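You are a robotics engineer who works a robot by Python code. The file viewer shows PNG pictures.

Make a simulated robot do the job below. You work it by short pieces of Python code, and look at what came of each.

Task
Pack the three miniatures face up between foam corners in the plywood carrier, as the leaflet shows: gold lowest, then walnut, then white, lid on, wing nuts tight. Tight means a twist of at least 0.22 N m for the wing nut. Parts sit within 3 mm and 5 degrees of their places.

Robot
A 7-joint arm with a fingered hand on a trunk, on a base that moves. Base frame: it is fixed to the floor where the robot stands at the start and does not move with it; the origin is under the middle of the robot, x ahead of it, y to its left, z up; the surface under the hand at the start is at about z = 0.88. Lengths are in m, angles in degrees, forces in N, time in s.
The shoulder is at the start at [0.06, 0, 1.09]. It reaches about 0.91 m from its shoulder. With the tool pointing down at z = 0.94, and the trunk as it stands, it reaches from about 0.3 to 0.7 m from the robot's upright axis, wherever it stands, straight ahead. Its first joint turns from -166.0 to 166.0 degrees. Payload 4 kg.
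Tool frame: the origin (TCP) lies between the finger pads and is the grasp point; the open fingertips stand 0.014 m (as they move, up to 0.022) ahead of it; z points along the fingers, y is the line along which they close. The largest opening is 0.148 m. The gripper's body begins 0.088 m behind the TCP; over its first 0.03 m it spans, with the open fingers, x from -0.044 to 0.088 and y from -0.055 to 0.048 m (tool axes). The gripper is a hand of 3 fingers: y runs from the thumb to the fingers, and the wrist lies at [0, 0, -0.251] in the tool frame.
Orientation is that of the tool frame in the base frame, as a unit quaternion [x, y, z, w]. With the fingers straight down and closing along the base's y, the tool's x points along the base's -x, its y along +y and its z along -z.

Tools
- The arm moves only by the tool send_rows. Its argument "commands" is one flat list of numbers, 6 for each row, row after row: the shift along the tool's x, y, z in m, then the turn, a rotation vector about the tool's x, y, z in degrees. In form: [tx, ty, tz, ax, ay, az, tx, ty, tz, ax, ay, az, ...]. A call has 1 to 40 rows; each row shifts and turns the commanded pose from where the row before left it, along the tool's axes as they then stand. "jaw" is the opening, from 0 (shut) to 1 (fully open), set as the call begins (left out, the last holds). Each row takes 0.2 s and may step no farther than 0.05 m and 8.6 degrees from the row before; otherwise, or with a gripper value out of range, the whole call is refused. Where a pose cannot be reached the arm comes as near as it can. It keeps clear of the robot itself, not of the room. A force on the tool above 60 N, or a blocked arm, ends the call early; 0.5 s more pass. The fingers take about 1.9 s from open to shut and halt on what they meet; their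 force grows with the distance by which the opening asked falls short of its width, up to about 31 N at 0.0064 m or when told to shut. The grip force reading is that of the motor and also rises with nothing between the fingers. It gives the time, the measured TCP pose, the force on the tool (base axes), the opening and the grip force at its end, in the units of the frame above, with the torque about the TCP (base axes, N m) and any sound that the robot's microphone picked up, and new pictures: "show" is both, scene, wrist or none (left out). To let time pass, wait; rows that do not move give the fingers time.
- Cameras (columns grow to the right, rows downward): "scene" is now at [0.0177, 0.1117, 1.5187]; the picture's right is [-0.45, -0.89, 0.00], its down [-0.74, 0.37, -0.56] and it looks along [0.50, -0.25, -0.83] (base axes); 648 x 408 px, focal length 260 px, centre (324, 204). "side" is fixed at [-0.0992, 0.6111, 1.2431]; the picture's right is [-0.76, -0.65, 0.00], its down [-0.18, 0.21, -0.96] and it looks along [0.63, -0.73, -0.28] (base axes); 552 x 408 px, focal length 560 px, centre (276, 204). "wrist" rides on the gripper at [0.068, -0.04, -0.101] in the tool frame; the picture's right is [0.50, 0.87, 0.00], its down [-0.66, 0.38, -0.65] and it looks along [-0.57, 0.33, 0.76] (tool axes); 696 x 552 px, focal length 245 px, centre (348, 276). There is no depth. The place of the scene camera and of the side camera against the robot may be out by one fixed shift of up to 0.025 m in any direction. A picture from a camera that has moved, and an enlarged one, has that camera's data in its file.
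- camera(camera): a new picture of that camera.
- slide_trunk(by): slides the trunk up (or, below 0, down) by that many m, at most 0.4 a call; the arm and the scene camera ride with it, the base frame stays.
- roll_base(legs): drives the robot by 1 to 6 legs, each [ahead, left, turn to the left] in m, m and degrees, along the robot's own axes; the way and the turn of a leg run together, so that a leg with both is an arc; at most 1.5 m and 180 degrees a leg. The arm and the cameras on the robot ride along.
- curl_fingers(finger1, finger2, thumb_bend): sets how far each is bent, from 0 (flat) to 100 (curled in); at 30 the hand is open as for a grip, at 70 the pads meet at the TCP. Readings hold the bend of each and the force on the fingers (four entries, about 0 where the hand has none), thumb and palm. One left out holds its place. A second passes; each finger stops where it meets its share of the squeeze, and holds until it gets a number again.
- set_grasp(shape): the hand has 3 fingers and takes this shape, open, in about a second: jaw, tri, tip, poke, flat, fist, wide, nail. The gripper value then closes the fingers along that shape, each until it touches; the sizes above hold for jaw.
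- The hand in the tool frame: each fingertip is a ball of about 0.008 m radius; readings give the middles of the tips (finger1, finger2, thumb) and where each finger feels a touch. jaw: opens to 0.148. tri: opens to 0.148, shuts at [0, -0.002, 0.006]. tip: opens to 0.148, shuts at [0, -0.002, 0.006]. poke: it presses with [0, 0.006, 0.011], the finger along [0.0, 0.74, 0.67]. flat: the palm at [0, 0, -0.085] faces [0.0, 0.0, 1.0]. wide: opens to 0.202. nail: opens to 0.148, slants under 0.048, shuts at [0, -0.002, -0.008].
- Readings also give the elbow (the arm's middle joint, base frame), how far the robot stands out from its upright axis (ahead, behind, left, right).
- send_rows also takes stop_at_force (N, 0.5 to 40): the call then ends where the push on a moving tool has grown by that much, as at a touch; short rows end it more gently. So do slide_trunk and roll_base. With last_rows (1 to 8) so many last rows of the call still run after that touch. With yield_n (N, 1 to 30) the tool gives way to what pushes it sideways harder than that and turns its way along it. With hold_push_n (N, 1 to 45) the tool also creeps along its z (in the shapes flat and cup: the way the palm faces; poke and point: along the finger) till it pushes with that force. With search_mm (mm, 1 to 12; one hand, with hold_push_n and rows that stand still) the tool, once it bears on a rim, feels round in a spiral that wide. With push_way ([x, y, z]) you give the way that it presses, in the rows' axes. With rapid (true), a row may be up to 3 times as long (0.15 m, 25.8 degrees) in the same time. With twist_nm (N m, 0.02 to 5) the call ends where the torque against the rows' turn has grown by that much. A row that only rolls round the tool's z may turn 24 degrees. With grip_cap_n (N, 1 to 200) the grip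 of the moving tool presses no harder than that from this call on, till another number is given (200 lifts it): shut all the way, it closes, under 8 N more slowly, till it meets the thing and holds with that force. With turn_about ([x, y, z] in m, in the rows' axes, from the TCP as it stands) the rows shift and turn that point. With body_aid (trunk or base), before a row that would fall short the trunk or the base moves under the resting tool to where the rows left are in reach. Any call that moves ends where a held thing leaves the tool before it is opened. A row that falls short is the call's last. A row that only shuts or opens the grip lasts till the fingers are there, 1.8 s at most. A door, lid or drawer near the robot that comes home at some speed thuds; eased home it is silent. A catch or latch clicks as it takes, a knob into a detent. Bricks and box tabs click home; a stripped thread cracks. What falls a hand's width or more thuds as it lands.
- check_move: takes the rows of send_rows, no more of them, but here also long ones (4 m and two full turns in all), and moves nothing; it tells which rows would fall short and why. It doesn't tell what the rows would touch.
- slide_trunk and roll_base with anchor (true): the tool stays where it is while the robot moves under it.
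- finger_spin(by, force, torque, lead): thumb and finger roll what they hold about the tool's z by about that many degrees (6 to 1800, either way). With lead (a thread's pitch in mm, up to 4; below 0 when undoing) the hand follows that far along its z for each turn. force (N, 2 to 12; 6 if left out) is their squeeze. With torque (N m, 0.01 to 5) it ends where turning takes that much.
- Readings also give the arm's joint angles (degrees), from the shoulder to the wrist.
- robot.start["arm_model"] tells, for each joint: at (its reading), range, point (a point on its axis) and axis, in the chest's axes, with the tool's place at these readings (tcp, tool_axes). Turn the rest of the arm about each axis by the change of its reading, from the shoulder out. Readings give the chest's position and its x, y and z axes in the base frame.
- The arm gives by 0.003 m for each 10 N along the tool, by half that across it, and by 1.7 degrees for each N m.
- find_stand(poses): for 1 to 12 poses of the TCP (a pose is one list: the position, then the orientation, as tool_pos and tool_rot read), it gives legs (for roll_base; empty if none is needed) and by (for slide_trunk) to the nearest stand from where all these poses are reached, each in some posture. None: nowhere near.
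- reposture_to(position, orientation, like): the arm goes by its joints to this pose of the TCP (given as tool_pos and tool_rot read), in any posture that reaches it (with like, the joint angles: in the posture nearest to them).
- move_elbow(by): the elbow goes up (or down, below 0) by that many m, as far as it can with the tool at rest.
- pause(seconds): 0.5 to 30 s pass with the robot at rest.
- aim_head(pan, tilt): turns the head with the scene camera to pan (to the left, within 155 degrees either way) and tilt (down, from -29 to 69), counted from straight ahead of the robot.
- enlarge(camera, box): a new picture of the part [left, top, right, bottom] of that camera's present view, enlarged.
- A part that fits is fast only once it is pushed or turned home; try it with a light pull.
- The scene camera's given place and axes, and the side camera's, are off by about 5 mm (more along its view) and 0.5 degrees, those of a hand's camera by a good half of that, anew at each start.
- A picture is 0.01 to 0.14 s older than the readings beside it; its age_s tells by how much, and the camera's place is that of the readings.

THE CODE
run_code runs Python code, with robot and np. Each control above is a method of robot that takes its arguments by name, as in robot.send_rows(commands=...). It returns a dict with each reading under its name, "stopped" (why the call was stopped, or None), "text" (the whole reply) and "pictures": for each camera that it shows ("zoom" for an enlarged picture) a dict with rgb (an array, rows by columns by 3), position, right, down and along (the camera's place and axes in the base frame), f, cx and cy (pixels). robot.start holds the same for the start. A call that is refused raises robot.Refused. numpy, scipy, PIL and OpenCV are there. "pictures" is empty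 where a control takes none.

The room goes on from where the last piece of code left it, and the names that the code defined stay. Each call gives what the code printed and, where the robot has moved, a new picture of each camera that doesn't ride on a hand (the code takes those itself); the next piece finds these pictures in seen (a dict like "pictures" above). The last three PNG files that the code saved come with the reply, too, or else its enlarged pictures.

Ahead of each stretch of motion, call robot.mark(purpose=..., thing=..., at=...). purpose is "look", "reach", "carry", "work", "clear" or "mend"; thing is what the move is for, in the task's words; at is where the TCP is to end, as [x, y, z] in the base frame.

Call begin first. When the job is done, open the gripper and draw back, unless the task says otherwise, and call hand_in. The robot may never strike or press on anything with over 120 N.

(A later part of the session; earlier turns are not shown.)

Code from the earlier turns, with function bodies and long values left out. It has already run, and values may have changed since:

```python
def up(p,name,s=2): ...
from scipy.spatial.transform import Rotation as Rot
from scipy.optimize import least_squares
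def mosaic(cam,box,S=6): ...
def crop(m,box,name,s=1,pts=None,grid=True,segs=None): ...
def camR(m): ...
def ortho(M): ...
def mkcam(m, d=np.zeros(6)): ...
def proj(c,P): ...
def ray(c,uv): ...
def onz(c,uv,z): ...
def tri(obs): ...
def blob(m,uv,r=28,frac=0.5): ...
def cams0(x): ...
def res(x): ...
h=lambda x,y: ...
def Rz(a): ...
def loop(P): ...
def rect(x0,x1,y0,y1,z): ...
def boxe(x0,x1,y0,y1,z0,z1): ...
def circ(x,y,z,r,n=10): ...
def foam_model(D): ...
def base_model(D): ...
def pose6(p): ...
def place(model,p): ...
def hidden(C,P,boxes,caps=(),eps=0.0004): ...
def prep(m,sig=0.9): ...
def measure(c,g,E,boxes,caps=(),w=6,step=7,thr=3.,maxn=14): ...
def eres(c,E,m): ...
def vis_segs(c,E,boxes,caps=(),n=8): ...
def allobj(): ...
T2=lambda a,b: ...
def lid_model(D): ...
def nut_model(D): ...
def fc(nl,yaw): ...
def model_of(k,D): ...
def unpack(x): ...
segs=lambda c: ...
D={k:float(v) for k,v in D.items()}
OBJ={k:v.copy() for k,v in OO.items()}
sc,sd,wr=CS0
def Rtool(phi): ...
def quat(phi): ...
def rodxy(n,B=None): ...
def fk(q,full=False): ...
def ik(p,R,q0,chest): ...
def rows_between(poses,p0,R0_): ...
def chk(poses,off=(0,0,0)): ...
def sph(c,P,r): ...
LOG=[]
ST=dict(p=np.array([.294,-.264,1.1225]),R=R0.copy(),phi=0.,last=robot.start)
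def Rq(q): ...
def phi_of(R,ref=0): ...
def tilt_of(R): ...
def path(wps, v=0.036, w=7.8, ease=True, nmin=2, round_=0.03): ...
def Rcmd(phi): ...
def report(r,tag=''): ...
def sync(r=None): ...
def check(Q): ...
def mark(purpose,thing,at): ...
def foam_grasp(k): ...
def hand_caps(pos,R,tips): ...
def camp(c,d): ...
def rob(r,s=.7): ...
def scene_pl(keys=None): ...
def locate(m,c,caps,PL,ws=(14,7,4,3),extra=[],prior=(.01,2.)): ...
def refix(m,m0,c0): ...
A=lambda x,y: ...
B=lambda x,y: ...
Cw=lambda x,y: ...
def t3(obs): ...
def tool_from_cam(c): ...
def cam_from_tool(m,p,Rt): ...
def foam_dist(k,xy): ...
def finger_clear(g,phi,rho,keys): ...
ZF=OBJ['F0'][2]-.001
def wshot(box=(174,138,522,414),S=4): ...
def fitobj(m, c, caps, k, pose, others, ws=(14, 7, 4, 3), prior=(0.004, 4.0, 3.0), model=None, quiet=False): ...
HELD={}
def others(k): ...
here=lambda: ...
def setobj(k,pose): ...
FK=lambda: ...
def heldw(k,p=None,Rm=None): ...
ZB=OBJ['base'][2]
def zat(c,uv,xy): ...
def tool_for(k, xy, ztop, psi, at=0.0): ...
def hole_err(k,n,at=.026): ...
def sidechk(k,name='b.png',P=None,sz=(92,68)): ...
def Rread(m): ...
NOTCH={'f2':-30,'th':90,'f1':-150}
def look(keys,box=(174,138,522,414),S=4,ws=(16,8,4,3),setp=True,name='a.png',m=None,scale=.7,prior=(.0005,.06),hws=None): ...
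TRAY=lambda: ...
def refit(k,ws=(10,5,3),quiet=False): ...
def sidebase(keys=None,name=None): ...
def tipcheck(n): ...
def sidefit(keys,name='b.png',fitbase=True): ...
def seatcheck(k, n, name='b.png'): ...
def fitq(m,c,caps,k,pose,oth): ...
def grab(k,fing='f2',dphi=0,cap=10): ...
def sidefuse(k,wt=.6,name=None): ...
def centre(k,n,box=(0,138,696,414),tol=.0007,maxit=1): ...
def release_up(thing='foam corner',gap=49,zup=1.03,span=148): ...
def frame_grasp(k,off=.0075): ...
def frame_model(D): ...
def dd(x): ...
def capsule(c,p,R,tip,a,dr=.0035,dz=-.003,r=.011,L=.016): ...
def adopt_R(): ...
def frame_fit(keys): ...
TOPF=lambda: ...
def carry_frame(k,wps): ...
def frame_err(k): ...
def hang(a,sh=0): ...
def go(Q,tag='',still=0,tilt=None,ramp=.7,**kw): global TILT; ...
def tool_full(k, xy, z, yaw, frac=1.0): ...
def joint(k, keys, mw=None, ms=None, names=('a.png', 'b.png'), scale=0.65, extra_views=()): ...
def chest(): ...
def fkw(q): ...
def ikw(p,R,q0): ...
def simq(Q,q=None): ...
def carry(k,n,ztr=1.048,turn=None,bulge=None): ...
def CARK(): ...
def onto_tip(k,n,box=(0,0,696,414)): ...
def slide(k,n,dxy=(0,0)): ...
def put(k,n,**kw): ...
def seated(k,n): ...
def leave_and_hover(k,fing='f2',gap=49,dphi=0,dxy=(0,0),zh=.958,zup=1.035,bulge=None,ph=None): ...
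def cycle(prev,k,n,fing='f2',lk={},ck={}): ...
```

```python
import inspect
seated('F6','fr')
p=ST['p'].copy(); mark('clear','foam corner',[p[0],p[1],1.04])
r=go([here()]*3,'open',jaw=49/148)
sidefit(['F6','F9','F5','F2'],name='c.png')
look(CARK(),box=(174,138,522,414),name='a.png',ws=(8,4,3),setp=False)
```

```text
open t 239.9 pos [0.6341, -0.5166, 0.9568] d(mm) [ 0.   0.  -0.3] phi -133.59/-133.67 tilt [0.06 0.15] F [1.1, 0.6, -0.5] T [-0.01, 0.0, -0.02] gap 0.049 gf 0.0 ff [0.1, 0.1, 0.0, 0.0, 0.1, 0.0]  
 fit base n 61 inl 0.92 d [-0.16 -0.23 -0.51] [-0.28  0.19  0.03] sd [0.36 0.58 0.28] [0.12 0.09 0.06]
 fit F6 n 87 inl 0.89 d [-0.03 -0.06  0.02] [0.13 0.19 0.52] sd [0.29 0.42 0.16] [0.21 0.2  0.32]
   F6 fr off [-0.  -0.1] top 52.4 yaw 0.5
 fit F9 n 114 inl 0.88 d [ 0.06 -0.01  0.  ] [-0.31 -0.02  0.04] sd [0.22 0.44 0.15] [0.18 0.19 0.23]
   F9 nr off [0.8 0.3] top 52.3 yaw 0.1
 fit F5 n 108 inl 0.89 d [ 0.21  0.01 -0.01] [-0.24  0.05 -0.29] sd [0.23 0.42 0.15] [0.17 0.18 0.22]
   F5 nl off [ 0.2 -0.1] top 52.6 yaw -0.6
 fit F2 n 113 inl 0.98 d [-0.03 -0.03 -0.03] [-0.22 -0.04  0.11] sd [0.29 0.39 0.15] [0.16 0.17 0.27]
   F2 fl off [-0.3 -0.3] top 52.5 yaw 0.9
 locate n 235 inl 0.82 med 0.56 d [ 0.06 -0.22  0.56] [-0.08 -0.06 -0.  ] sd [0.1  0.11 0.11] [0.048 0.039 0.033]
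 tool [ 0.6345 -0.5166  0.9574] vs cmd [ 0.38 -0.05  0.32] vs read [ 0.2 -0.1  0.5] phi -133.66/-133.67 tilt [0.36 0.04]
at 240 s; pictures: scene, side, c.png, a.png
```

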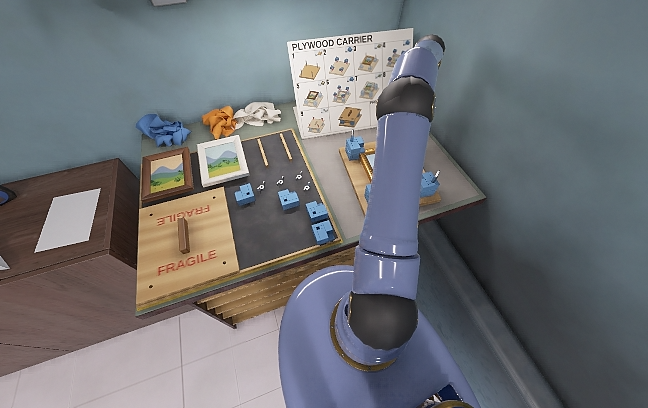

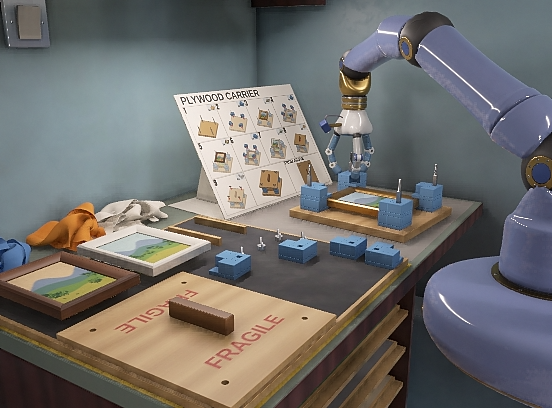

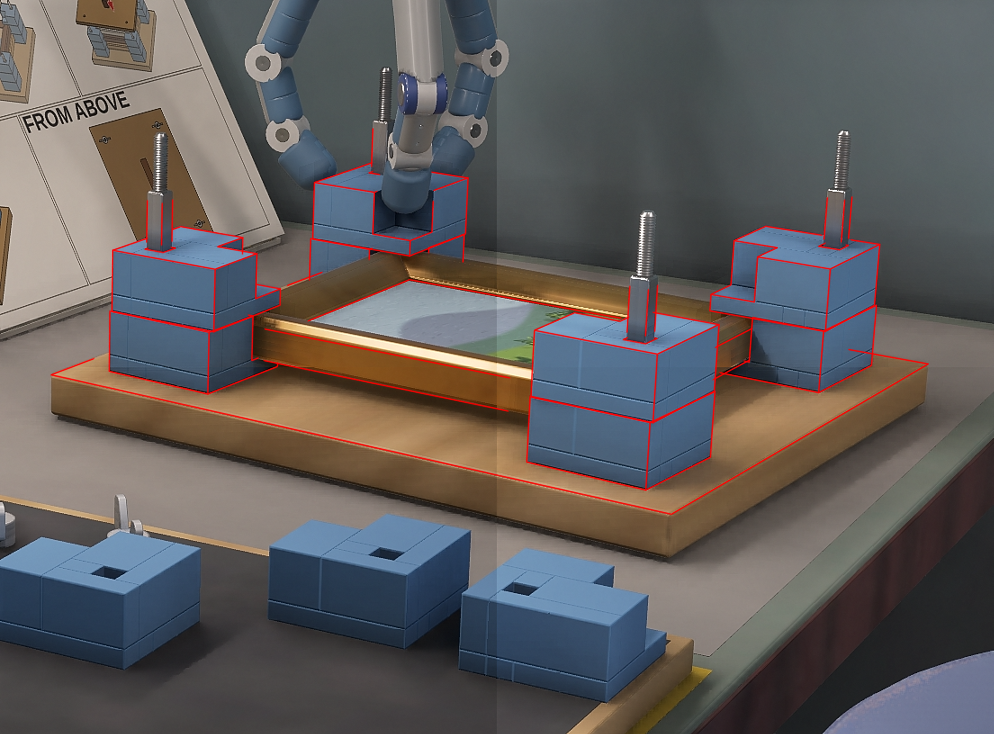

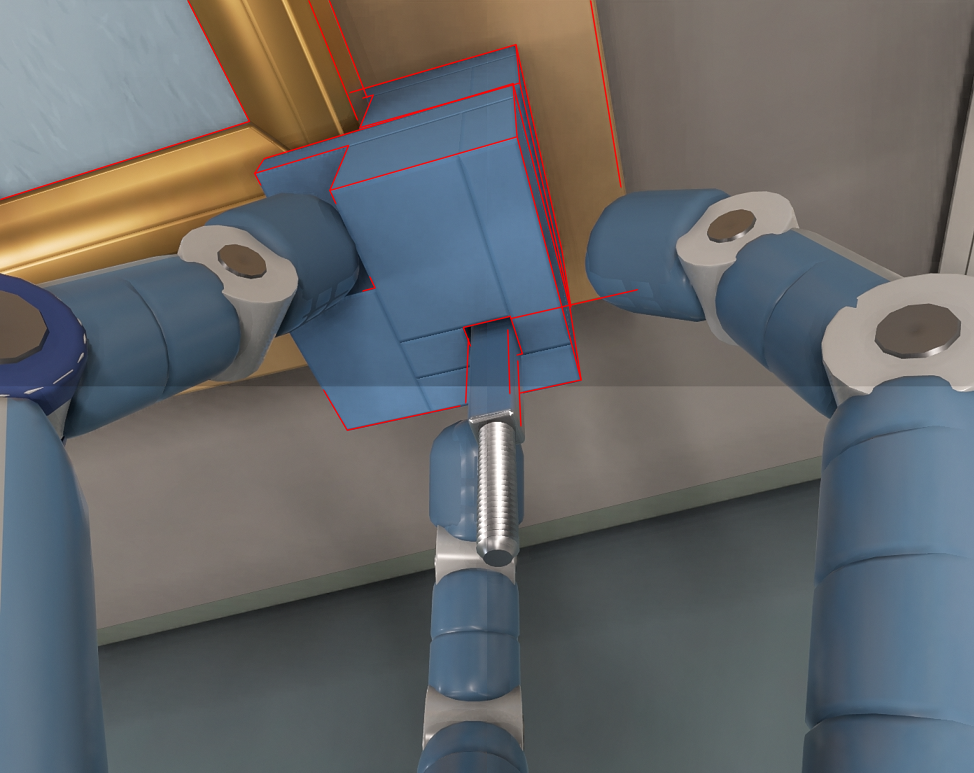

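```python
for i,(tag,p,ph,r) in enumerate(LOG):
    if r['finger_gap']>.09 and r['time_s']>100: print(i,tag,r['time_s'],np.round(p,4),round(ph,1),r['finger_gap'],r['finger forces'],np.round(np.array(r['fingertips'])*1e3,1).tolist(),r['ft_force'])
print(ST['last']['text'])
```

```text
43 lift 101.0 [ 0.6883 -0.0922  0.9436] -82.0 0.1603 [14.3, 14.2, 0.0, 0.1, 6.1, 0.0] [[75.3, 40.6, 2.7], [-76.8, 42.2, 1.8], [-0.8, -83.9, 2.7]] [-0.1, -0.1, -1.9]
44 pause 102.0 [ 0.6878 -0.0937  0.9424] -82.0 0.1608 [15.2, 15.2, 0.1, 0.1, 3.7, 0.0] [[75.3, 42.4, 3.0], [-76.3, 42.8, 1.9], [-0.8, -83.9, 2.7]] [-0.2, 0.4, -1.5]
45 carry 104.1 [ 0.5147 -0.4344  0.9427] -87.5 0.1409 [11.9, 11.6, 0.1, 0.0, 0.0, 0.1] [[74.7, 35.7, 2.5], [-76.4, 37.0, 3.2], [0.3, -74.0, 7.3]] [-0.9, -0.5, -1.7]
46 back 121.4 [ 0.7073 -0.0899  1.003 ] -82.4 0.1405 [12.1, 11.6, 0.0, 0.1, 0.0, 0.0] [[75.1, 36.3, 4.1], [-76.4, 37.0, 3.2], [0.3, -74.0, 7.3]] [-0.1, 0.3, -2.5]
47 lower 125.3 [ 0.7073 -0.0899  0.9609] -82.4 0.1405 [11.8, 11.8, 0.1, 0.0, 0.1, 0.0] [[75.1, 36.3, 4.1], [-75.6, 36.1, 3.7], [0.3, -74.0, 7.3]] [0.4, -0.2, -0.6]
48 thumb out 129.5 [ 0.7073 -0.0899  0.9609] -82.4 0.141 [6.5, 6.5, 0.0, 0.1, 0.1, 0.1] [[76.5, 34.6, 3.8], [-77.3, 36.1, 3.4], [0.6, -101.0, -5.8]] [-0.1, -0.2, 0.4]
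49 lower 132.0 [ 0.7073 -0.0899  0.9209] -82.4 0.141 [6.1, 6.5, 0.1, 0.0, 0.0, 0.0] [[75.1, 35.3, 3.8], [-77.3, 36.1, 3.4], [0.6, -101.0, -5.8]] [-0.7, 0.2, 1.9]
50 ease 133.1 [ 0.7056 -0.0897  0.9229] -82.4 0.1596 [0.0, 0.0, 0.1, 0.0, 0.0, 0.1] [[82.8, 46.2, -0.5], [-82.8, 47.2, -1.0], [-1.0, -105.7, -8.8]] [0.1, 0.1, 0.0]
51 slide back 135.4 [ 0.6708 -0.0961  0.9165] -81.4 0.1598 [0.0, 0.0, 0.0, 0.0, 0.1, 0.0] [[83.1, 47.2, -2.4], [-82.8, 48.0, -0.2], [-1.0, -105.7, -8.8]] [0.0, 1.1, -0.3]
52 close 136.5 [ 0.6717 -0.0961  0.915 ] -81.4 0.1447 [6.0, 6.3, 0.1, 0.0, 0.0, 0.0] [[78.6, 42.4, 2.1], [-78.3, 43.1, 2.8], [-0.4, -96.6, -1.3]] [1.4, -0.7, 1.2]
53 firm 137.2 [ 0.6722 -0.0961  0.9153] -81.4 0.1403 [5.8, 6.3, 0.1, 0.0, 0.0, 0.1] [[78.6, 42.4, 2.1], [-77.9, 43.4, 2.2], [-0.2, -91.4, 1.8]] [1.6, -0.2, 1.7]
54 close 137.9 [ 0.6722 -0.0961  0.9153] -81.4 0.1583 [2.1, 2.4, 0.0, 0.1, 0.0, 0.0] [[79.8, 44.3, 0.8], [-78.0, 43.5, 2.1], [0.2, -82.1, 7.0]] [0.0, -0.5, 0.6]
55 closing 141.3 [ 0.6722 -0.0961  0.9153] -81.4 0.1461 [14.1, 14.1, 0.1, 0.0, 0.0, 0.0] [[76.2, 36.6, 4.1], [-76.1, 37.2, 3.0], [0.2, -66.2, 10.5]] [2.4, 0.2, 2.2]
56 lift 143.7 [ 0.6722 -0.0961  0.9433] -81.4 0.1416 [14.6, 14.6, 0.0, 0.1, 0.0, 0.1] [[77.7, 35.9, 1.7], [-76.1, 34.7, 3.9], [0.2, -66.2, 10.5]] [0.1, 0.8, -2.1]
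57 carry 156.5 [ 0.4946 -0.437   0.9459] -86.9 0.1416 [14.6, 14.5, 0.0, 0.0, 0.0, 0.1] [[77.7, 35.9, 1.7], [-76.1, 34.7, 3.9], [0.2, -66.2, 10.5]] [-0.5, 0.3, -1.3]
58 thumb out 158.1 [ 0.4946 -0.437   0.9459] -86.9 0.1416 [7.1, 7.0, 0.0, 0.1, 0.0, 0.0] [[77.7, 35.9, 1.7], [-76.6, 35.1, 3.7], [-0.3, -100.2, -4.9]] [-0.7, -0.9, 0.2]
59 near 159.1 [ 0.4944 -0.437   0.9364] -87.2 0.1416 [7.0, 7.0, 0.0, 0.0, 0.0, 0.0] [[77.7, 35.9, 1.7], [-76.6, 35.1, 3.7], [-0.3, -100.2, -4.9]] [0.0, 0.1, -0.3]
60 align 159.8 [ 0.4944 -0.4372  0.935 ] -87.1 0.1416 [7.1, 7.1, 0.0, 0.0, 0.1, 0.0] [[77.7, 35.9, 1.7], [-76.6, 35.1, 3.7], [-0.3, -100.2, -4.9]] [0.1, -0.3, 0.1]
61 enter 161.4 [ 0.4944 -0.4373  0.926 ] -87.1 0.1416 [7.2, 7.1, 0.0, 0.0, 0.0, 0.0] [[77.7, 35.9, 1.7], [-76.6, 35.1, 3.7], [-0.3, -100.2, -4.9]] [0.1, 0.0, 0.6]
62 seat 163.1 [ 0.4944 -0.4372  0.9132] -87.0 0.1416 [7.4, 7.1, 0.0, 0.0, 0.0, 0.0] [[78.2, 35.3, 3.7], [-76.6, 35.1, 3.7], [-0.3, -100.2, -4.9]] [1.4, 0.1, 3.1]
63 open 164.7 [ 0.4944 -0.4372  0.9132] -87.0 0.1792 [0.0, 0.0, 0.1, 0.0, 0.0, 0.0] [[84.1, 48.4, -4.1], [-85.0, 49.4, -3.6], [-0.1, -98.9, -4.8]] [1.1, -0.1, 0.5]
64 rise 166.9 [ 0.4944 -0.4372  1.035 ] -87.0 0.1791 [0.1, 0.0, 0.1, 0.0, 0.0, 0.0] [[84.1, 48.4, -4.1], [-85.0, 49.4, -3.6], [0.3, -97.2, -5.2]] [0.4, 0.4, -0.8]
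65 jaw 167.8 [ 0.4938 -0.4379  1.0349] -87.0 0.1478 [0.0, 0.1, 0.1, 0.1, 0.0, 0.0] [[71.0, 41.1, 5.7], [-71.7, 41.4, 5.8], [-0.4, -82.5, 5.9]] [-0.9, 1.2, 0.0]
66 swing 170.6 [ 0.3984 -0.0549  1.02  ] -67.0 0.1482 [0.0, 0.1, 0.0, 0.0, 0.1, 0.0] [[71.0, 41.1, 5.7], [-71.8, 41.0, 5.9], [-0.4, -82.5, 5.9]] [0.3, 0.4, 0.3]
time_s: 239.9
tool_pos: [0.6341, -0.5166, 0.9568]
tool_rot: [0.919, 0.394, -0.001, -0.001]
ft_force: [1.1, 0.6, -0.5]
mean force: [0.47, -0.79, 0.54]
wrist_torque: [-0.01, 0.0, -0.02]
finger_gap: 0.049
gripper_force: 0.0
shape: jaw
bend: [57.0, 57.0, 57.0]
finger forces: [0.1, 0.1, 0.0, 0.0, 0.1, 0.0]
fingertips: [[0.0281, 0.0158, 0.006], [-0.0276, 0.0158, 0.0059], [-0.0007, -0.0325, 0.0061]]
joint angles: [32.9, 53.2, -22.1, 55.3, 18.3, 74.6, 7.0]
elbow: [0.3684, -0.3364, 1.2615]
joints allow a turn about the tool's z of: [180.0, -200.0]
trunk travel left (down, up): [-0.522, 0.068]
robot x, y, heading: [0.04, -0.2467, 15.3]
stands out: [0.574, 0.293, 0.307, 0.479]
chest position: [0.0419, -0.2482, 1.0875]
chest axes: [[0.966, 0.2586, -0.0001], [-0.2586, 0.966, 0.0001], [0.0001, 0.0, 1.0]]
head pan, tilt: [-26.7, 55.9]
at 240 s; pictures: none, as the robot has not moved
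```

```python
p=ST['p'].copy()
r=go(path([[p[0],p[1],1.04,ST['phi']]],v=.035),'rise')
def roll_to(x,y,tag='roll'):
    bx,by,h=ST['last']['robot x, y, heading']; d=Rz(-h)[:2,:2]@np.array([x-bx,y-by]); p0=np.array(ST['last']['tool_pos']); R0=Rq(ST['last']['tool_rot'])
    r=robot.roll_base(legs=[[float(d[0]),float(d[1]),0.]])
    dh=r['robot x, y, heading'][2]-h
    ST['p']=np.array(r['tool_pos']); ST['R']=Rz(dh)@ST['R']; ST['phi']+=dh
    report(r,tag); print(r['robot x, y, heading'],r['joint angles']); return r
g,ph=frame_grasp('walnut',.042); print(g,ph)
mark('reach','walnut miniature',[*g,.9165])
if not r['stopped']:
    r=roll_to(.0195,-.10)
    if not r['stopped']:
        p=ST['p'].copy(); ph0=ST['phi']
        Q=path([[.585,-.1,1.04,ph0+(ph-ph0)*.45],[g[0],g[1]-.03,.985,ph],[*g,.958,ph]],round_=.06)
        print(len(Q),check(Q),simq(Q))
```

```text
rise t 241.3 pos [0.6319, -0.5134, 1.0413] d(mm) [-2.2  3.2  1.3] phi -133.74/-133.67 tilt [0. 0.] F [0.2, -0.1, -0.7] T [0.01, -0.02, -0.02] gap 0.0495 gf 0.1 ff [0.0, 0.0, 0.1, 0.0, 0.1, 0.0]  
[0.6058 0.2364] -81.89516402787864
roll t 243.1 pos [0.6128, -0.3665, 1.0407] d(mm) [0. 0. 0.] phi -133.74/-133.87 tilt [0. 0.] F [0.4, -0.5, 0.3] T [0.0, -0.03, 0.02] gap 0.0495 gf 0.0 ff [0.0, 0.0, 0.0, 0.0, 0.0, 0.1]  
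[0.021, -0.0965, 15.1] [34.1, 50.4, -22.4, 45.5, 17.2, 86.6, 8.7]
20 every row is in reach (array([-19.,  54.,  -6.,  51.,   5.,  75.,  21.]), 0.0)
at 243 s; pictures: scene, side
```

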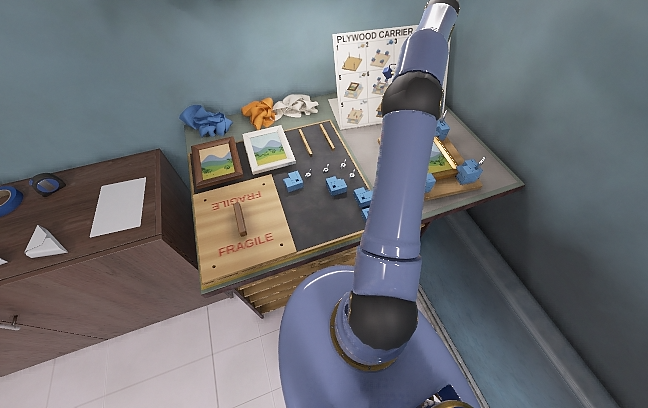

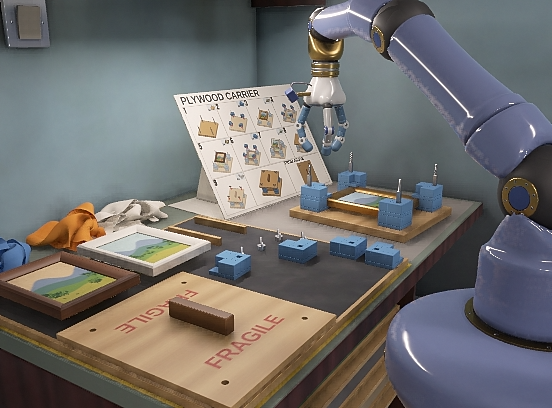

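```python
r=robot.set_grasp(shape='wide'); report(r,'wide')
r=go(Q,'hover',jaw=177/202)
print(r['bend'],r['fingertips'],r['joint angles'])
look(['white','lid','walnut']+TRAY(),box=(0,0,696,414),name=None)
refit('walnut'); refit('white'); refit('lid')
look(['white','lid','walnut']+TRAY(),box=(0,0,696,414),name='a.png',scale=.45,m=ST['m'])
print(OBJ['walnut'],OBJ['white'],OBJ['lid'])
```

```text
wide t 244.0 pos [0.6128, -0.3666, 1.0408] d(mm) [ 0.  -0.1  0.1] phi -133.59/-133.87 tilt [0. 0.] F [-1.0, -0.5, -0.1] T [0.03, 0.0, 0.0] gap 0.1716 gf 0.0 ff [0.1, 0.0, 0.0, 0.0, 0.0, 0.0]  
hover t 248.7 pos [0.6019, 0.2368, 0.9583] d(mm) [-3.9  0.4  0.3] phi -81.56/-81.90 tilt [ 0.1  -0.24] F [-0.9, 0.3, 0.6] T [-0.01, 0.01, -0.01] gap 0.1756 gf 0.1 ff [0.0, 0.0, 0.0, 0.0, 0.0, 0.0]  
[17.0, 18.0, 12.0] [[0.0838, 0.0479, -0.0033], [-0.0832, 0.0487, -0.0029], [-0.0004, -0.0971, -0.0033]] [-18.7, 53.2, -4.9, 52.4, 4.1, 74.4, 21.3]
 locate n 324 inl 0.76 med 0.46 d [-0.95 -0.06  0.07] [-0.06  0.03  0.03] sd [0.08 0.04 0.08] [0.025 0.016 0.011]
 tool [0.6015 0.2365 0.9577] vs cmd [-4.33  0.15 -0.34] vs read [-1.1 -0.  -0. ] phi -81.63/-81.90 tilt [ 0.23 -0.13]
 fit walnut n 103 inl 0.75 d [-0.08 -0.03 -1.58] [ 0.07  0.02 -0.11] sd [0.03 0.04 0.09] [0.08 0.07 0.03]
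 fit white n 107 inl 0.94 d [-0.01 -0.25 -0.18] [-0.05 -0.02  0.06] sd [0.07 0.19 0.13] [0.06 0.07 0.06]
 fit lid n 66 inl 0.89 d [ 0.11 -0.05  0.08] [0.02 0.01 0.03] sd [0.05 0.1  0.24] [0.08 0.1  0.04]
 locate n 325 inl 0.76 med 0.49 d [-1.02 -0.01 -0.03] [-0.02  0.04  0.02] sd [0.08 0.05 0.09] [0.026 0.016 0.012]
 tool [0.6014 0.2365 0.9576] vs cmd [-0.02 -0.02 -0.05] vs read [-1.1 -0.  -0.1] phi -81.64/-81.90 tilt [ 0.2  -0.16]
[0.6473 0.2423 0.9109 7.9906] [0.6707 0.0755 0.9108 7.9972] [0.4153 0.1758 0.9017 8.0639]
at 249 s; pictures: scene, side, a.png
```

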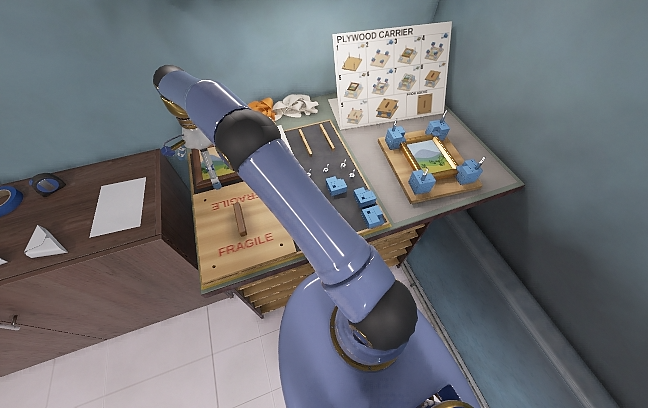

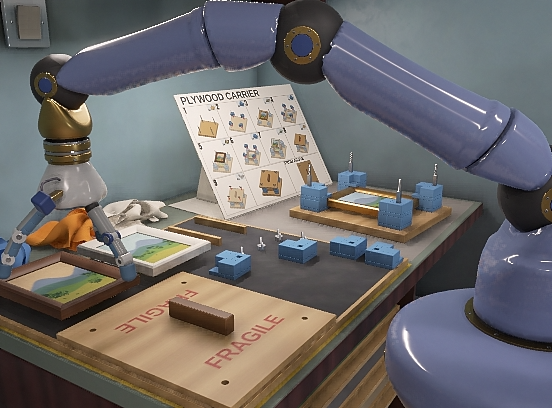

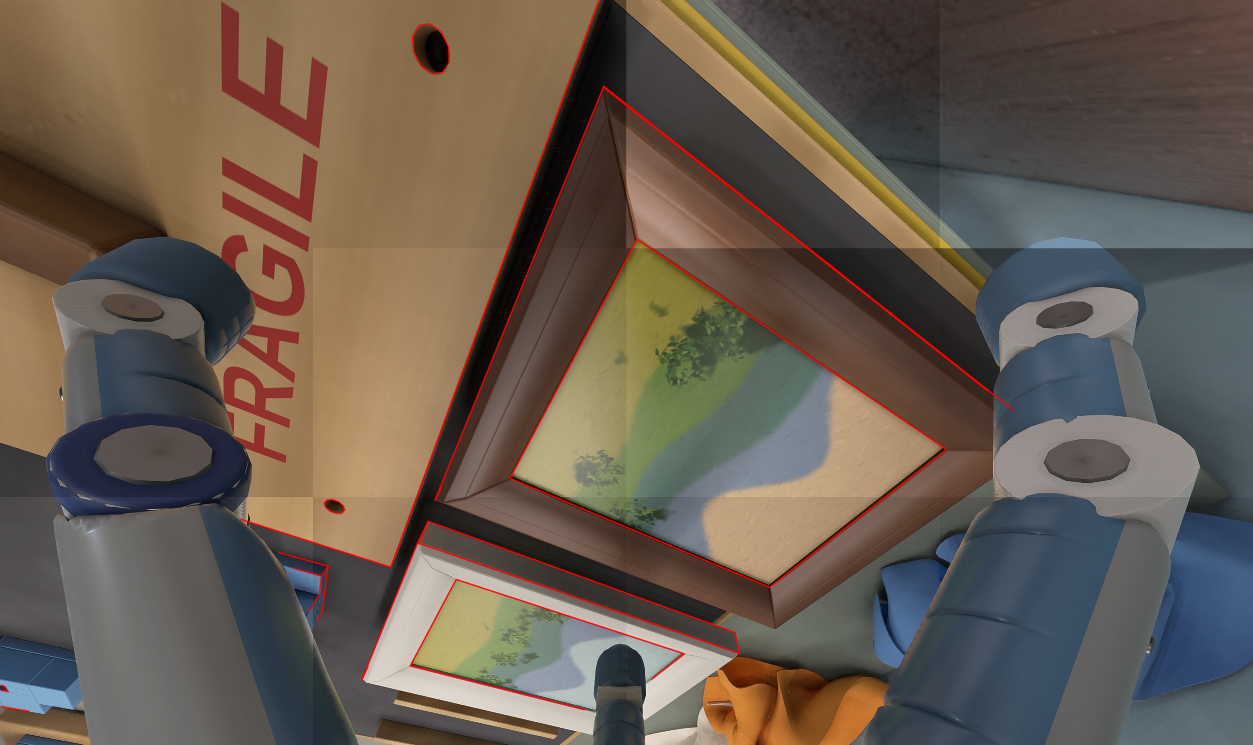

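```python
g,ph=frame_grasp('walnut',.042)
zs=[.953,.944,.936,.931,.926,.921,.918,.9165]
r=go([np.r_[g,z,ph] for z in zs],'down',stop_at_force=3,grip_cap_n=24)
look(['white','lid','walnut']+TRAY(),box=(0,0,696,414),name='a.png',scale=.45)
print(g,(ST['pm'][:2]-g)*1e3)
```

```text
down t 250.9 pos [0.6065, 0.2367, 0.9173] d(mm) [0.8 0.3 0.8] phi -81.56/-82.01 tilt [ 0.26 -0.22] F [-0.4, -0.3, -0.1] T [0.0, 0.02, -0.03] gap 0.1756 gf 0.1 ff [0.1, 0.0, 0.0, 0.0, 0.0, 0.2]  
 locate n 211 inl 0.52 med 0.92 d [-0.68 -0.07  0.07] [ 0.    0.13 -0.05] sd [0.09 0.04 0.09] [0.034 0.017 0.013]
 tool [0.606  0.2364 0.9169] vs cmd [ 0.27 -0.04  0.43] vs read [-0.9 -0.2  0.1] phi -81.67/-82.01 tilt [ 0.23 -0.2 ]
[0.6057 0.2364] [ 0.2704 -0.0358]
at 251 s; pictures: scene, side, a.png
```

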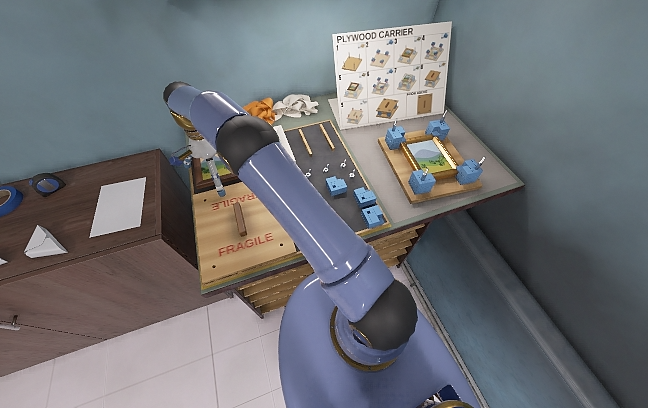

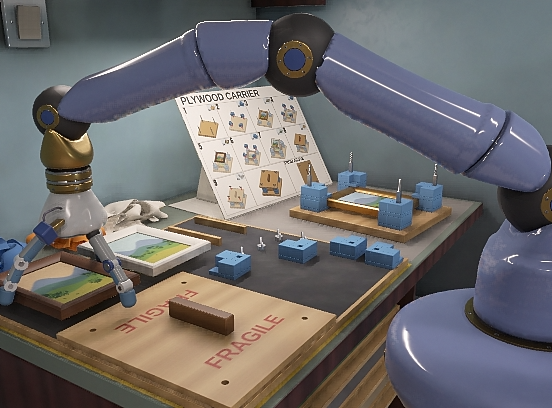

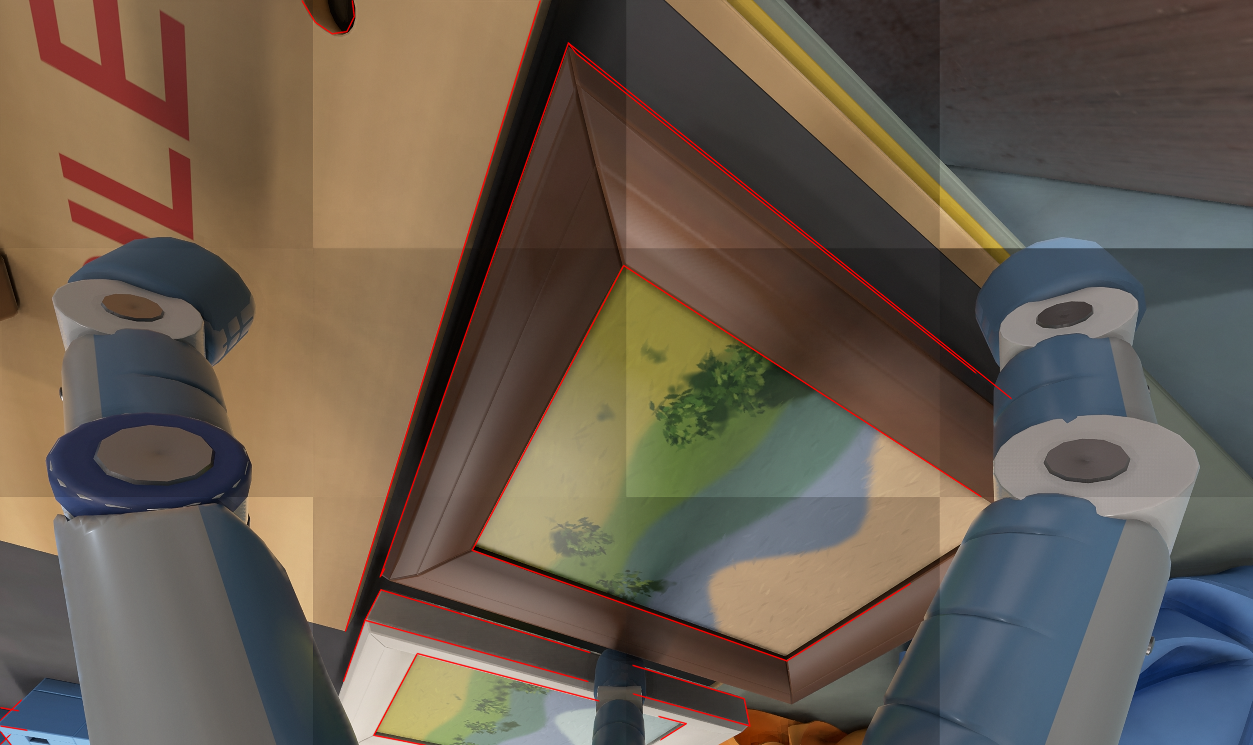

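```python
DK={}
_model_of0=model_of
def model_of(k,D_):
    return _model_of0(k,dict(D_,**DK.get(k,{})))
ms=mosaic('side',[0,204,184,340]); cs=refix(ms,None,sd)
mw=ST['m']; cw0=ST['c']; caps=ST['caps']
def fit_profile(k,views,keys,free=('ph','ix','iy','iz')):
    O0=OBJ[k].copy(); d0=dict(D,**DK.get(k,{})); x=np.zeros(3+len(free)+6)
    pri=np.r_[.002,.002,1,[.003]*len(free),[.0006]*3,[.06]*3]
    def un(x):
        d=dict(d0); d.update({f:d0[f]+x[3+i] for i,f in enumerate(free)})
        return d,O0+np.r_[x[0],x[1],0,x[2]],camp(views[0][1],x[-6:])
    oth={j:place(model_of(j,D),OBJ[j]) for j in keys}
    for w in (8,5,3,3):
        d,o,cw=un(x); PL=dict(oth); PL[k]=place(frame_model(d),o); BX=sum([q[1] for q in PL.values()],[]); MS=[]
        for vi,(m_,c_) in enumerate(views):
            c_=cw if vi==0 else c_
            for j in (PL if vi==0 else [k]):
                q=measure(c_,prep(m_),PL[j][0],BX,caps,w=w)
                if q is not None: MS.append((vi,j,q))
        def f(x):
            d,o,cw=un(x); E=place(frame_model(d),o)[0]
            return np.r_[rob(np.concatenate([eres(cw if vi==0 else views[vi][1],E if j==k else oth[j][0],q) for vi,j,q in MS])),x/pri]
        s=least_squares(f,x,x_scale=pri); x=s.x
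    d,o,cw=un(x); print(np.round(x*np.r_[1e3,1e3,1,[1e3]*len(free),[1e3]*3,[1]*3],2),'rms',np.sqrt(np.mean(s.fun**2)))
    PL=dict(oth); PL[k]=place(frame_model(d),o); BX=sum([q[1] for q in PL.values()],[])
    for (m_,c_),nm,sc in zip(views,('a.png','b.png'),(.45,1.)):
        c_=cw if nm=='a.png' else c_
        crop(m_,[0,0,9999,9999],nm,sc,segs=sum([vis_segs(c_,q[0],BX,caps) for q in PL.values()],[]),grid=False)
    return {f:d[f] for f in free},o,cw
dd,o,cw=fit_profile('walnut',[(mw,cw0),(ms,cs)],['lid','white'])
print(dd,o)
```

```text
[ 0.    0.06  0.08  0.07  0.3   0.26  0.12 -0.22  0.18  0.3  -0.01 -0.07  0.04] rms 0.43706553962711214
{'ph': np.float64(0.013539584280048514), 'ix': np.float64(0.0681190959518948), 'iy': np.float64(0.04816514971073177), 'iz': np.float64(0.009288049351122448)} [0.6473 0.2423 0.9109 8.0729]
at 251 s; pictures: a.png, b.png
```

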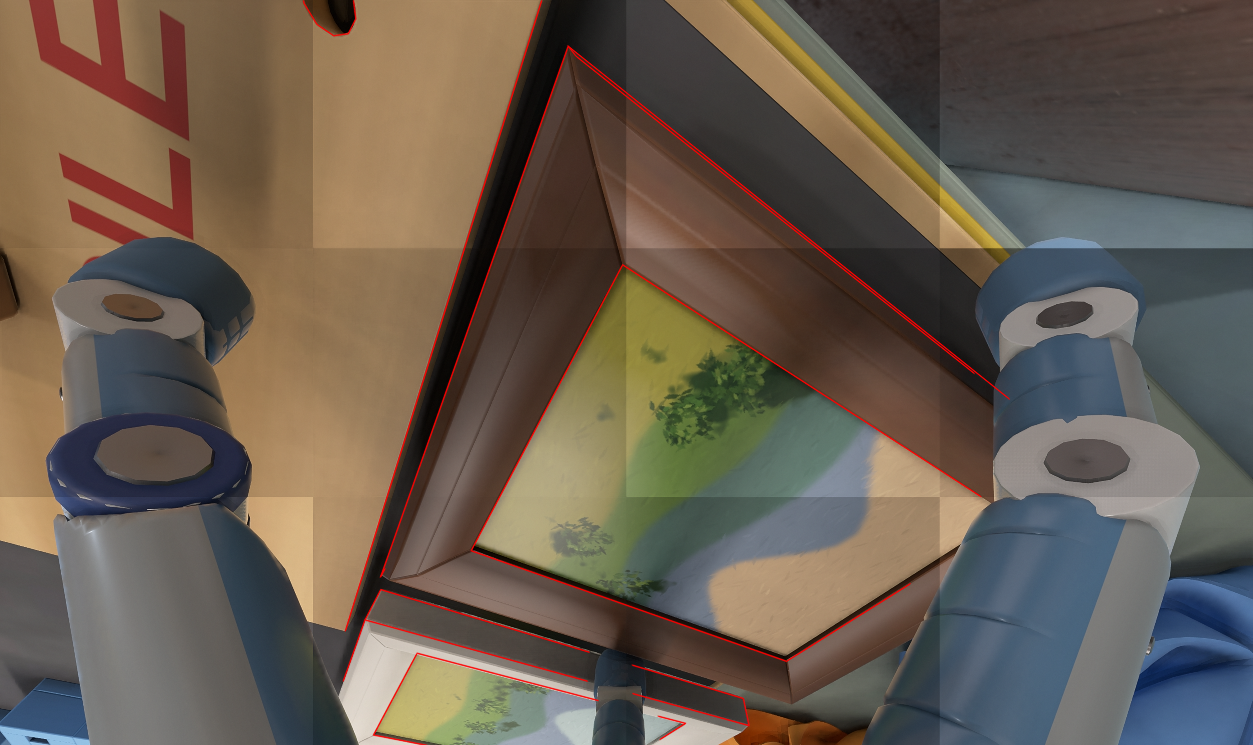

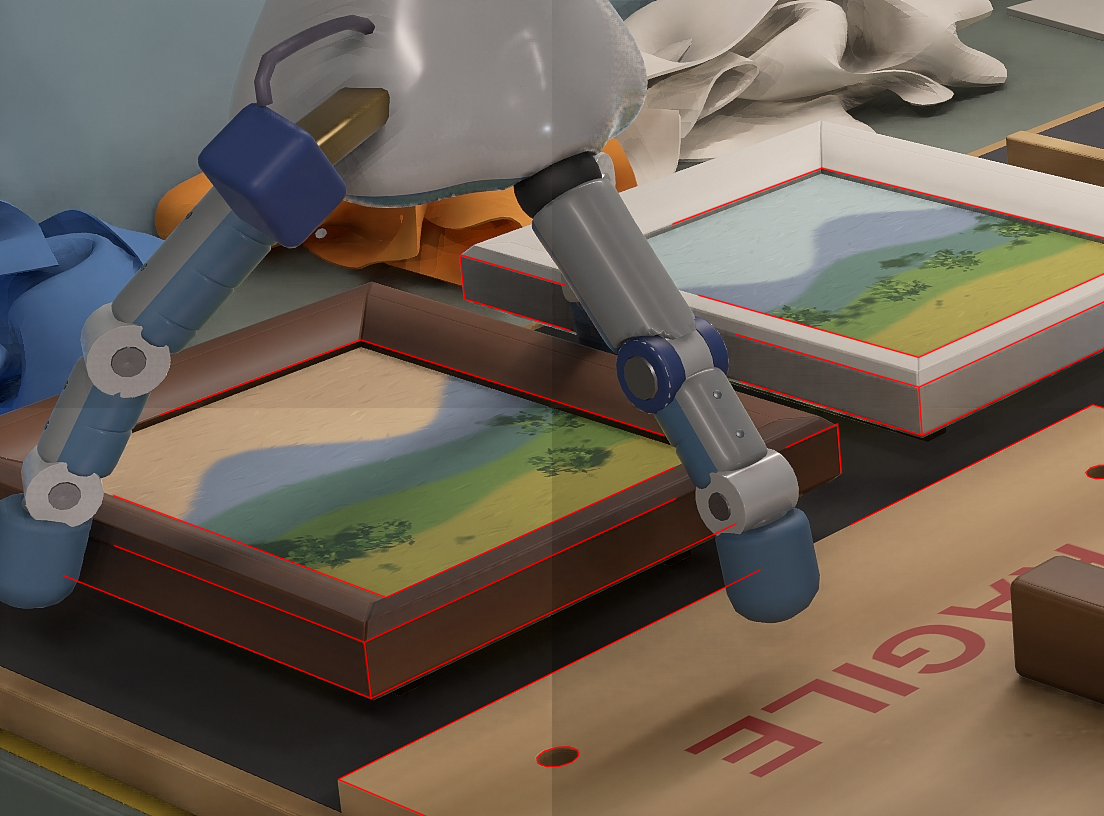

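```python
DK['walnut']={k_:float(v) for k_,v in dd.items()}; OBJ['walnut']=o
r=robot.curl_fingers(finger1=55,finger2=55); report(r,'pinch'); print(r['bend'],r['fingertips'])
R_,t_=pose6(OBJ['walnut']); Rt=ST['Rm']; HELD['walnut']=(Rt.T@R_,Rt.T@(t_-ST['pm']))
look(['white','lid']+TRAY(),box=(0,0,696,414),name='a.png',scale=.45)
print(heldw('walnut')[:3],HELD['walnut'][1])
```

```text
pinch t 251.9 pos [0.6063, 0.2359, 0.9181] d(mm) [ 0.3 -0.5  1.2] phi -81.65/-82.01 tilt [ 0.27 -0.39] F [3.0, -0.3, 1.1] T [0.03, -0.11, 0.03] gap 0.1416 gf 10.5 ff [10.7, 10.8, 0.1, 0.0, 0.0, 0.1]  
[27.0, 26.0, 14.0] [[0.0762, 0.04, 0.003], [-0.0766, 0.041, 0.0018], [-0.0004, -0.0971, -0.0033]]
 fit walnut n 58 inl 0.81 d [-0.48  0.01 -1.72] [ 1.64  0.4  -0.05] sd [0.05 0.04 0.11] [0.1  0.12 0.03]
 locate n 115 inl 0.62 med 0.58 d [-0.21  0.51  0.27] [-0.03 -0.02 -0.09] sd [0.11 0.06 0.16] [0.043 0.022 0.02 ]
 tool [0.6067 0.2363 0.918 ] vs cmd [ 0.68 -0.08  1.06] vs read [-0.2  0.6  0.2] phi -81.69/-82.01 tilt [ 0.31 -0.37]
(array([0.6475, 0.2423, 0.9104]), np.float64(7.997595499817432), array([1.7238, 0.2277])) [-0.0001  0.0412  0.0079]
at 252 s; pictures: scene, side, a.png
```

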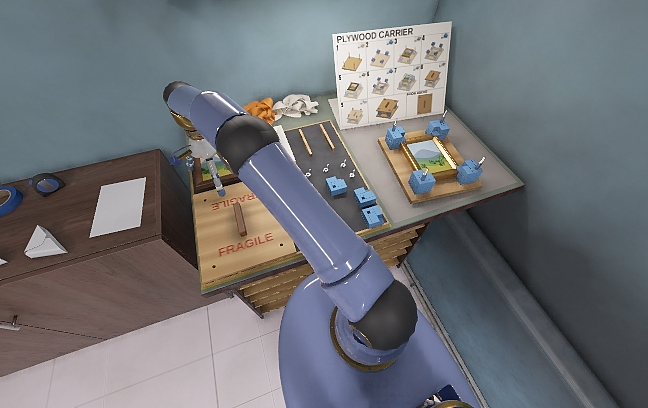

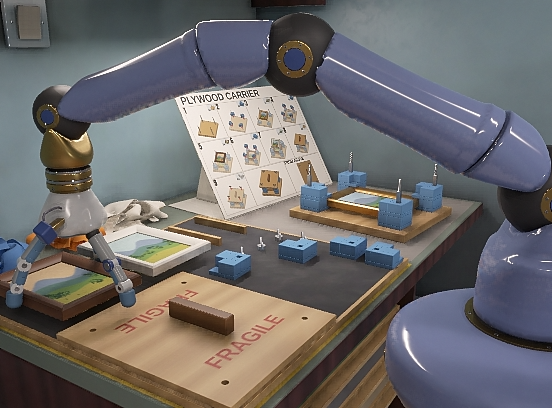

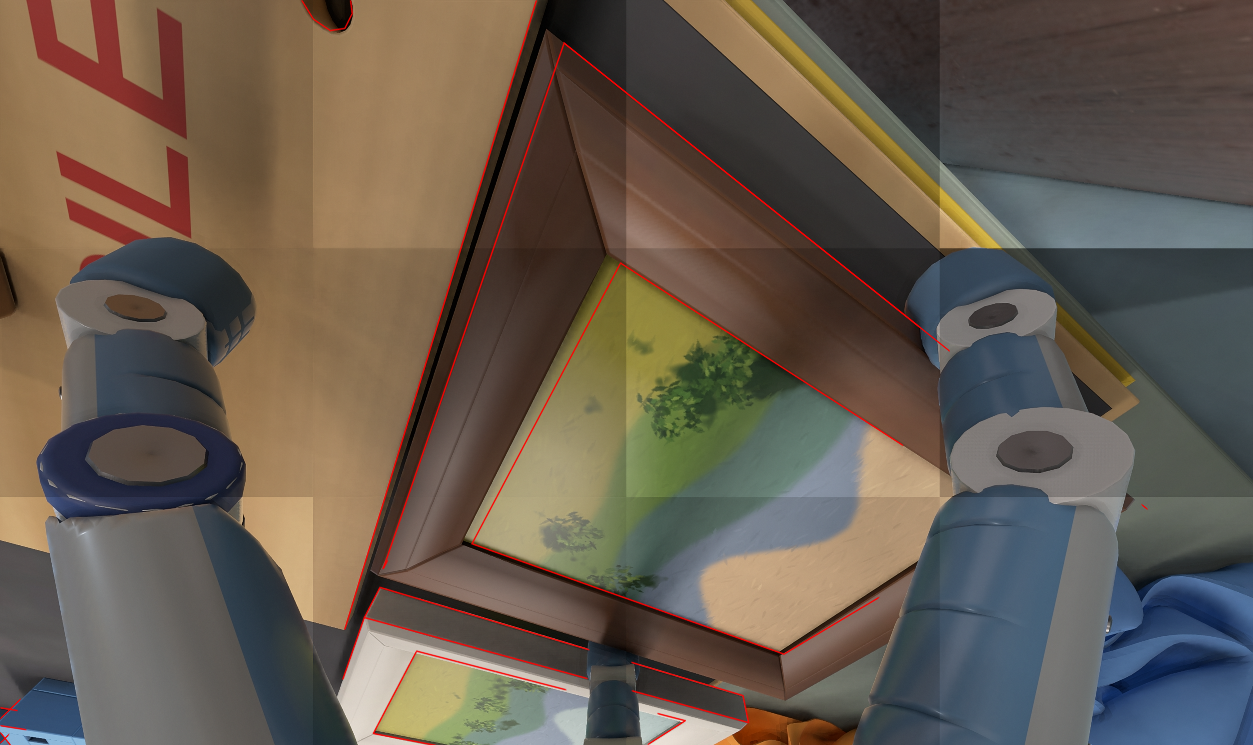

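```python
def refind(k,m=None,dys=(0,-.004,-.008),pitches=(0,2,4,6)):
    m=m or ST['m']; c=ST['c']; caps=ST['caps']; p,Rm=ST['pm'],ST['Rm']; Rh,th=HELD[k]; best=None
    for dy in dys:
        for a in pitches:
            R0=Rm@Rot.from_rotvec(np.radians([-a,0,0])).as_matrix()@Rh; t0=p+Rm@(th+[0,dy,0])
            ps=fitobj(m,c,caps,k,(R0,t0),[],ws=(20,10,5,3),quiet=True); n,q=fitq(m,c,caps,k,ps,[])
            if best is None or n*q>best[0]: best=(n*q,n,q,ps,dy,a)
    print(' refind',best[1:3],best[4:]); R_,t_=best[3]; HELD[k]=(Rm.T@R_,Rm.T@(t_-p)); print(heldw(k)[:3],HELD[k][1])
R_,t_=pose6(OBJ['walnut']); Rt=ST['Rm']; HELD['walnut']=(Rt.T@R_,Rt.T@(t_-ST['pm']))
refind('walnut',pitches=(0,))
p=ST['p'].copy(); fxy,fyaw=frame_fit(TOPF()); print(TOPF(),fxy,fyaw)
mark('carry','walnut miniature',[fxy[0]-.035,fxy[1],ZB+.026+.0075+.007])
r=go([np.r_[p[:2],p[2]+dz,ST['phi']] for dz in (.002,.007,.015,.023,.027)],'lift')
print(r['fingertips'])
H0=HELD['walnut']
look(['white','lid']+TRAY(),box=(0,0,696,414),name=None); HELD['walnut']=H0
refind('walnut',dys=(0,-.004),pitches=(-3,0,3,6))
look(['white','lid']+TRAY(),name='a.png',scale=.45,m=ST['m'],hws=(5,3)); print(heldw('walnut')[:3],HELD['walnut'][1])
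```

```text
refind (74, 0.7972972972972973) (-0.004, 0)
(array([0.6445, 0.2418, 0.9103]), np.float64(7.97725055956341), array([1.6915, 0.2772])) [-0.0001  0.0382  0.0079]
 best frame offset [ 0.3  -0.22 -0.11] least gap 0.42 mm
['F5', 'F2', 'F9', 'F6'] [ 0.5267 -0.4348] 2.1269928670654767
lift t 253.3 pos [0.606, 0.2354, 0.9437] d(mm) [-0.7 -0.9 -1.3] phi -81.56/-82.01 tilt [0.07 0.09] F [0.0, -0.2, -1.3] T [0.02, 0.05, 0.0] gap 0.141 gf 10.3 ff [10.7, 10.6, 0.0, 0.1, 0.1, 0.1]  
[[0.0762, 0.04, 0.003], [-0.0766, 0.041, 0.0018], [-0.0004, -0.0971, -0.0033]]
 fit walnut n 74 inl 0.84 d [-0.58 -0.14 -0.72] [-0.14  0.63  0.21] sd [0.04 0.05 0.11] [0.1  0.12 0.03]
 locate n 123 inl 0.91 med 0.34 d [-0.37 -0.11  0.63] [-0.04 -0.07 -0.04] sd [0.12 0.06 0.13] [0.034 0.019 0.017]
 tool [0.6059 0.2363 0.9439] vs cmd [-0.73 -0.02 -1.1 ] vs read [-0.3  0.   0.6] phi -81.68/-82.01 tilt [0.27 0.03]
 refind (75, 0.8533333333333334) (-0.004, -3)
(array([0.6431, 0.2416, 0.9352]), np.float64(8.195331527380922), array([1.478 , 1.3846])) [-0.0001  0.0376  0.0087]
 fit walnut n 74 inl 0.84 d [0.01 0.01 0.04] [ 0.03 -0.07  0.01] sd [0.04 0.05 0.11] [0.1  0.12 0.03]
 locate n 123 inl 0.91 med 0.34 d [-0.37 -0.11  0.63] [-0.04 -0.07 -0.04] sd [0.12 0.06 0.13] [0.034 0.019 0.017]
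 tool [0.6059 0.2363 0.9439] vs cmd [0. 0. 0.] vs read [-0.3  0.   0.6] phi -81.68/-82.01 tilt [0.27 0.03]
(array([0.6431, 0.2417, 0.9352]), np.float64(8.201639589652428), array([1.506 , 1.3194])) [-0.0001  0.0376  0.0086]
at 253 s; pictures: scene, side, a.png
```

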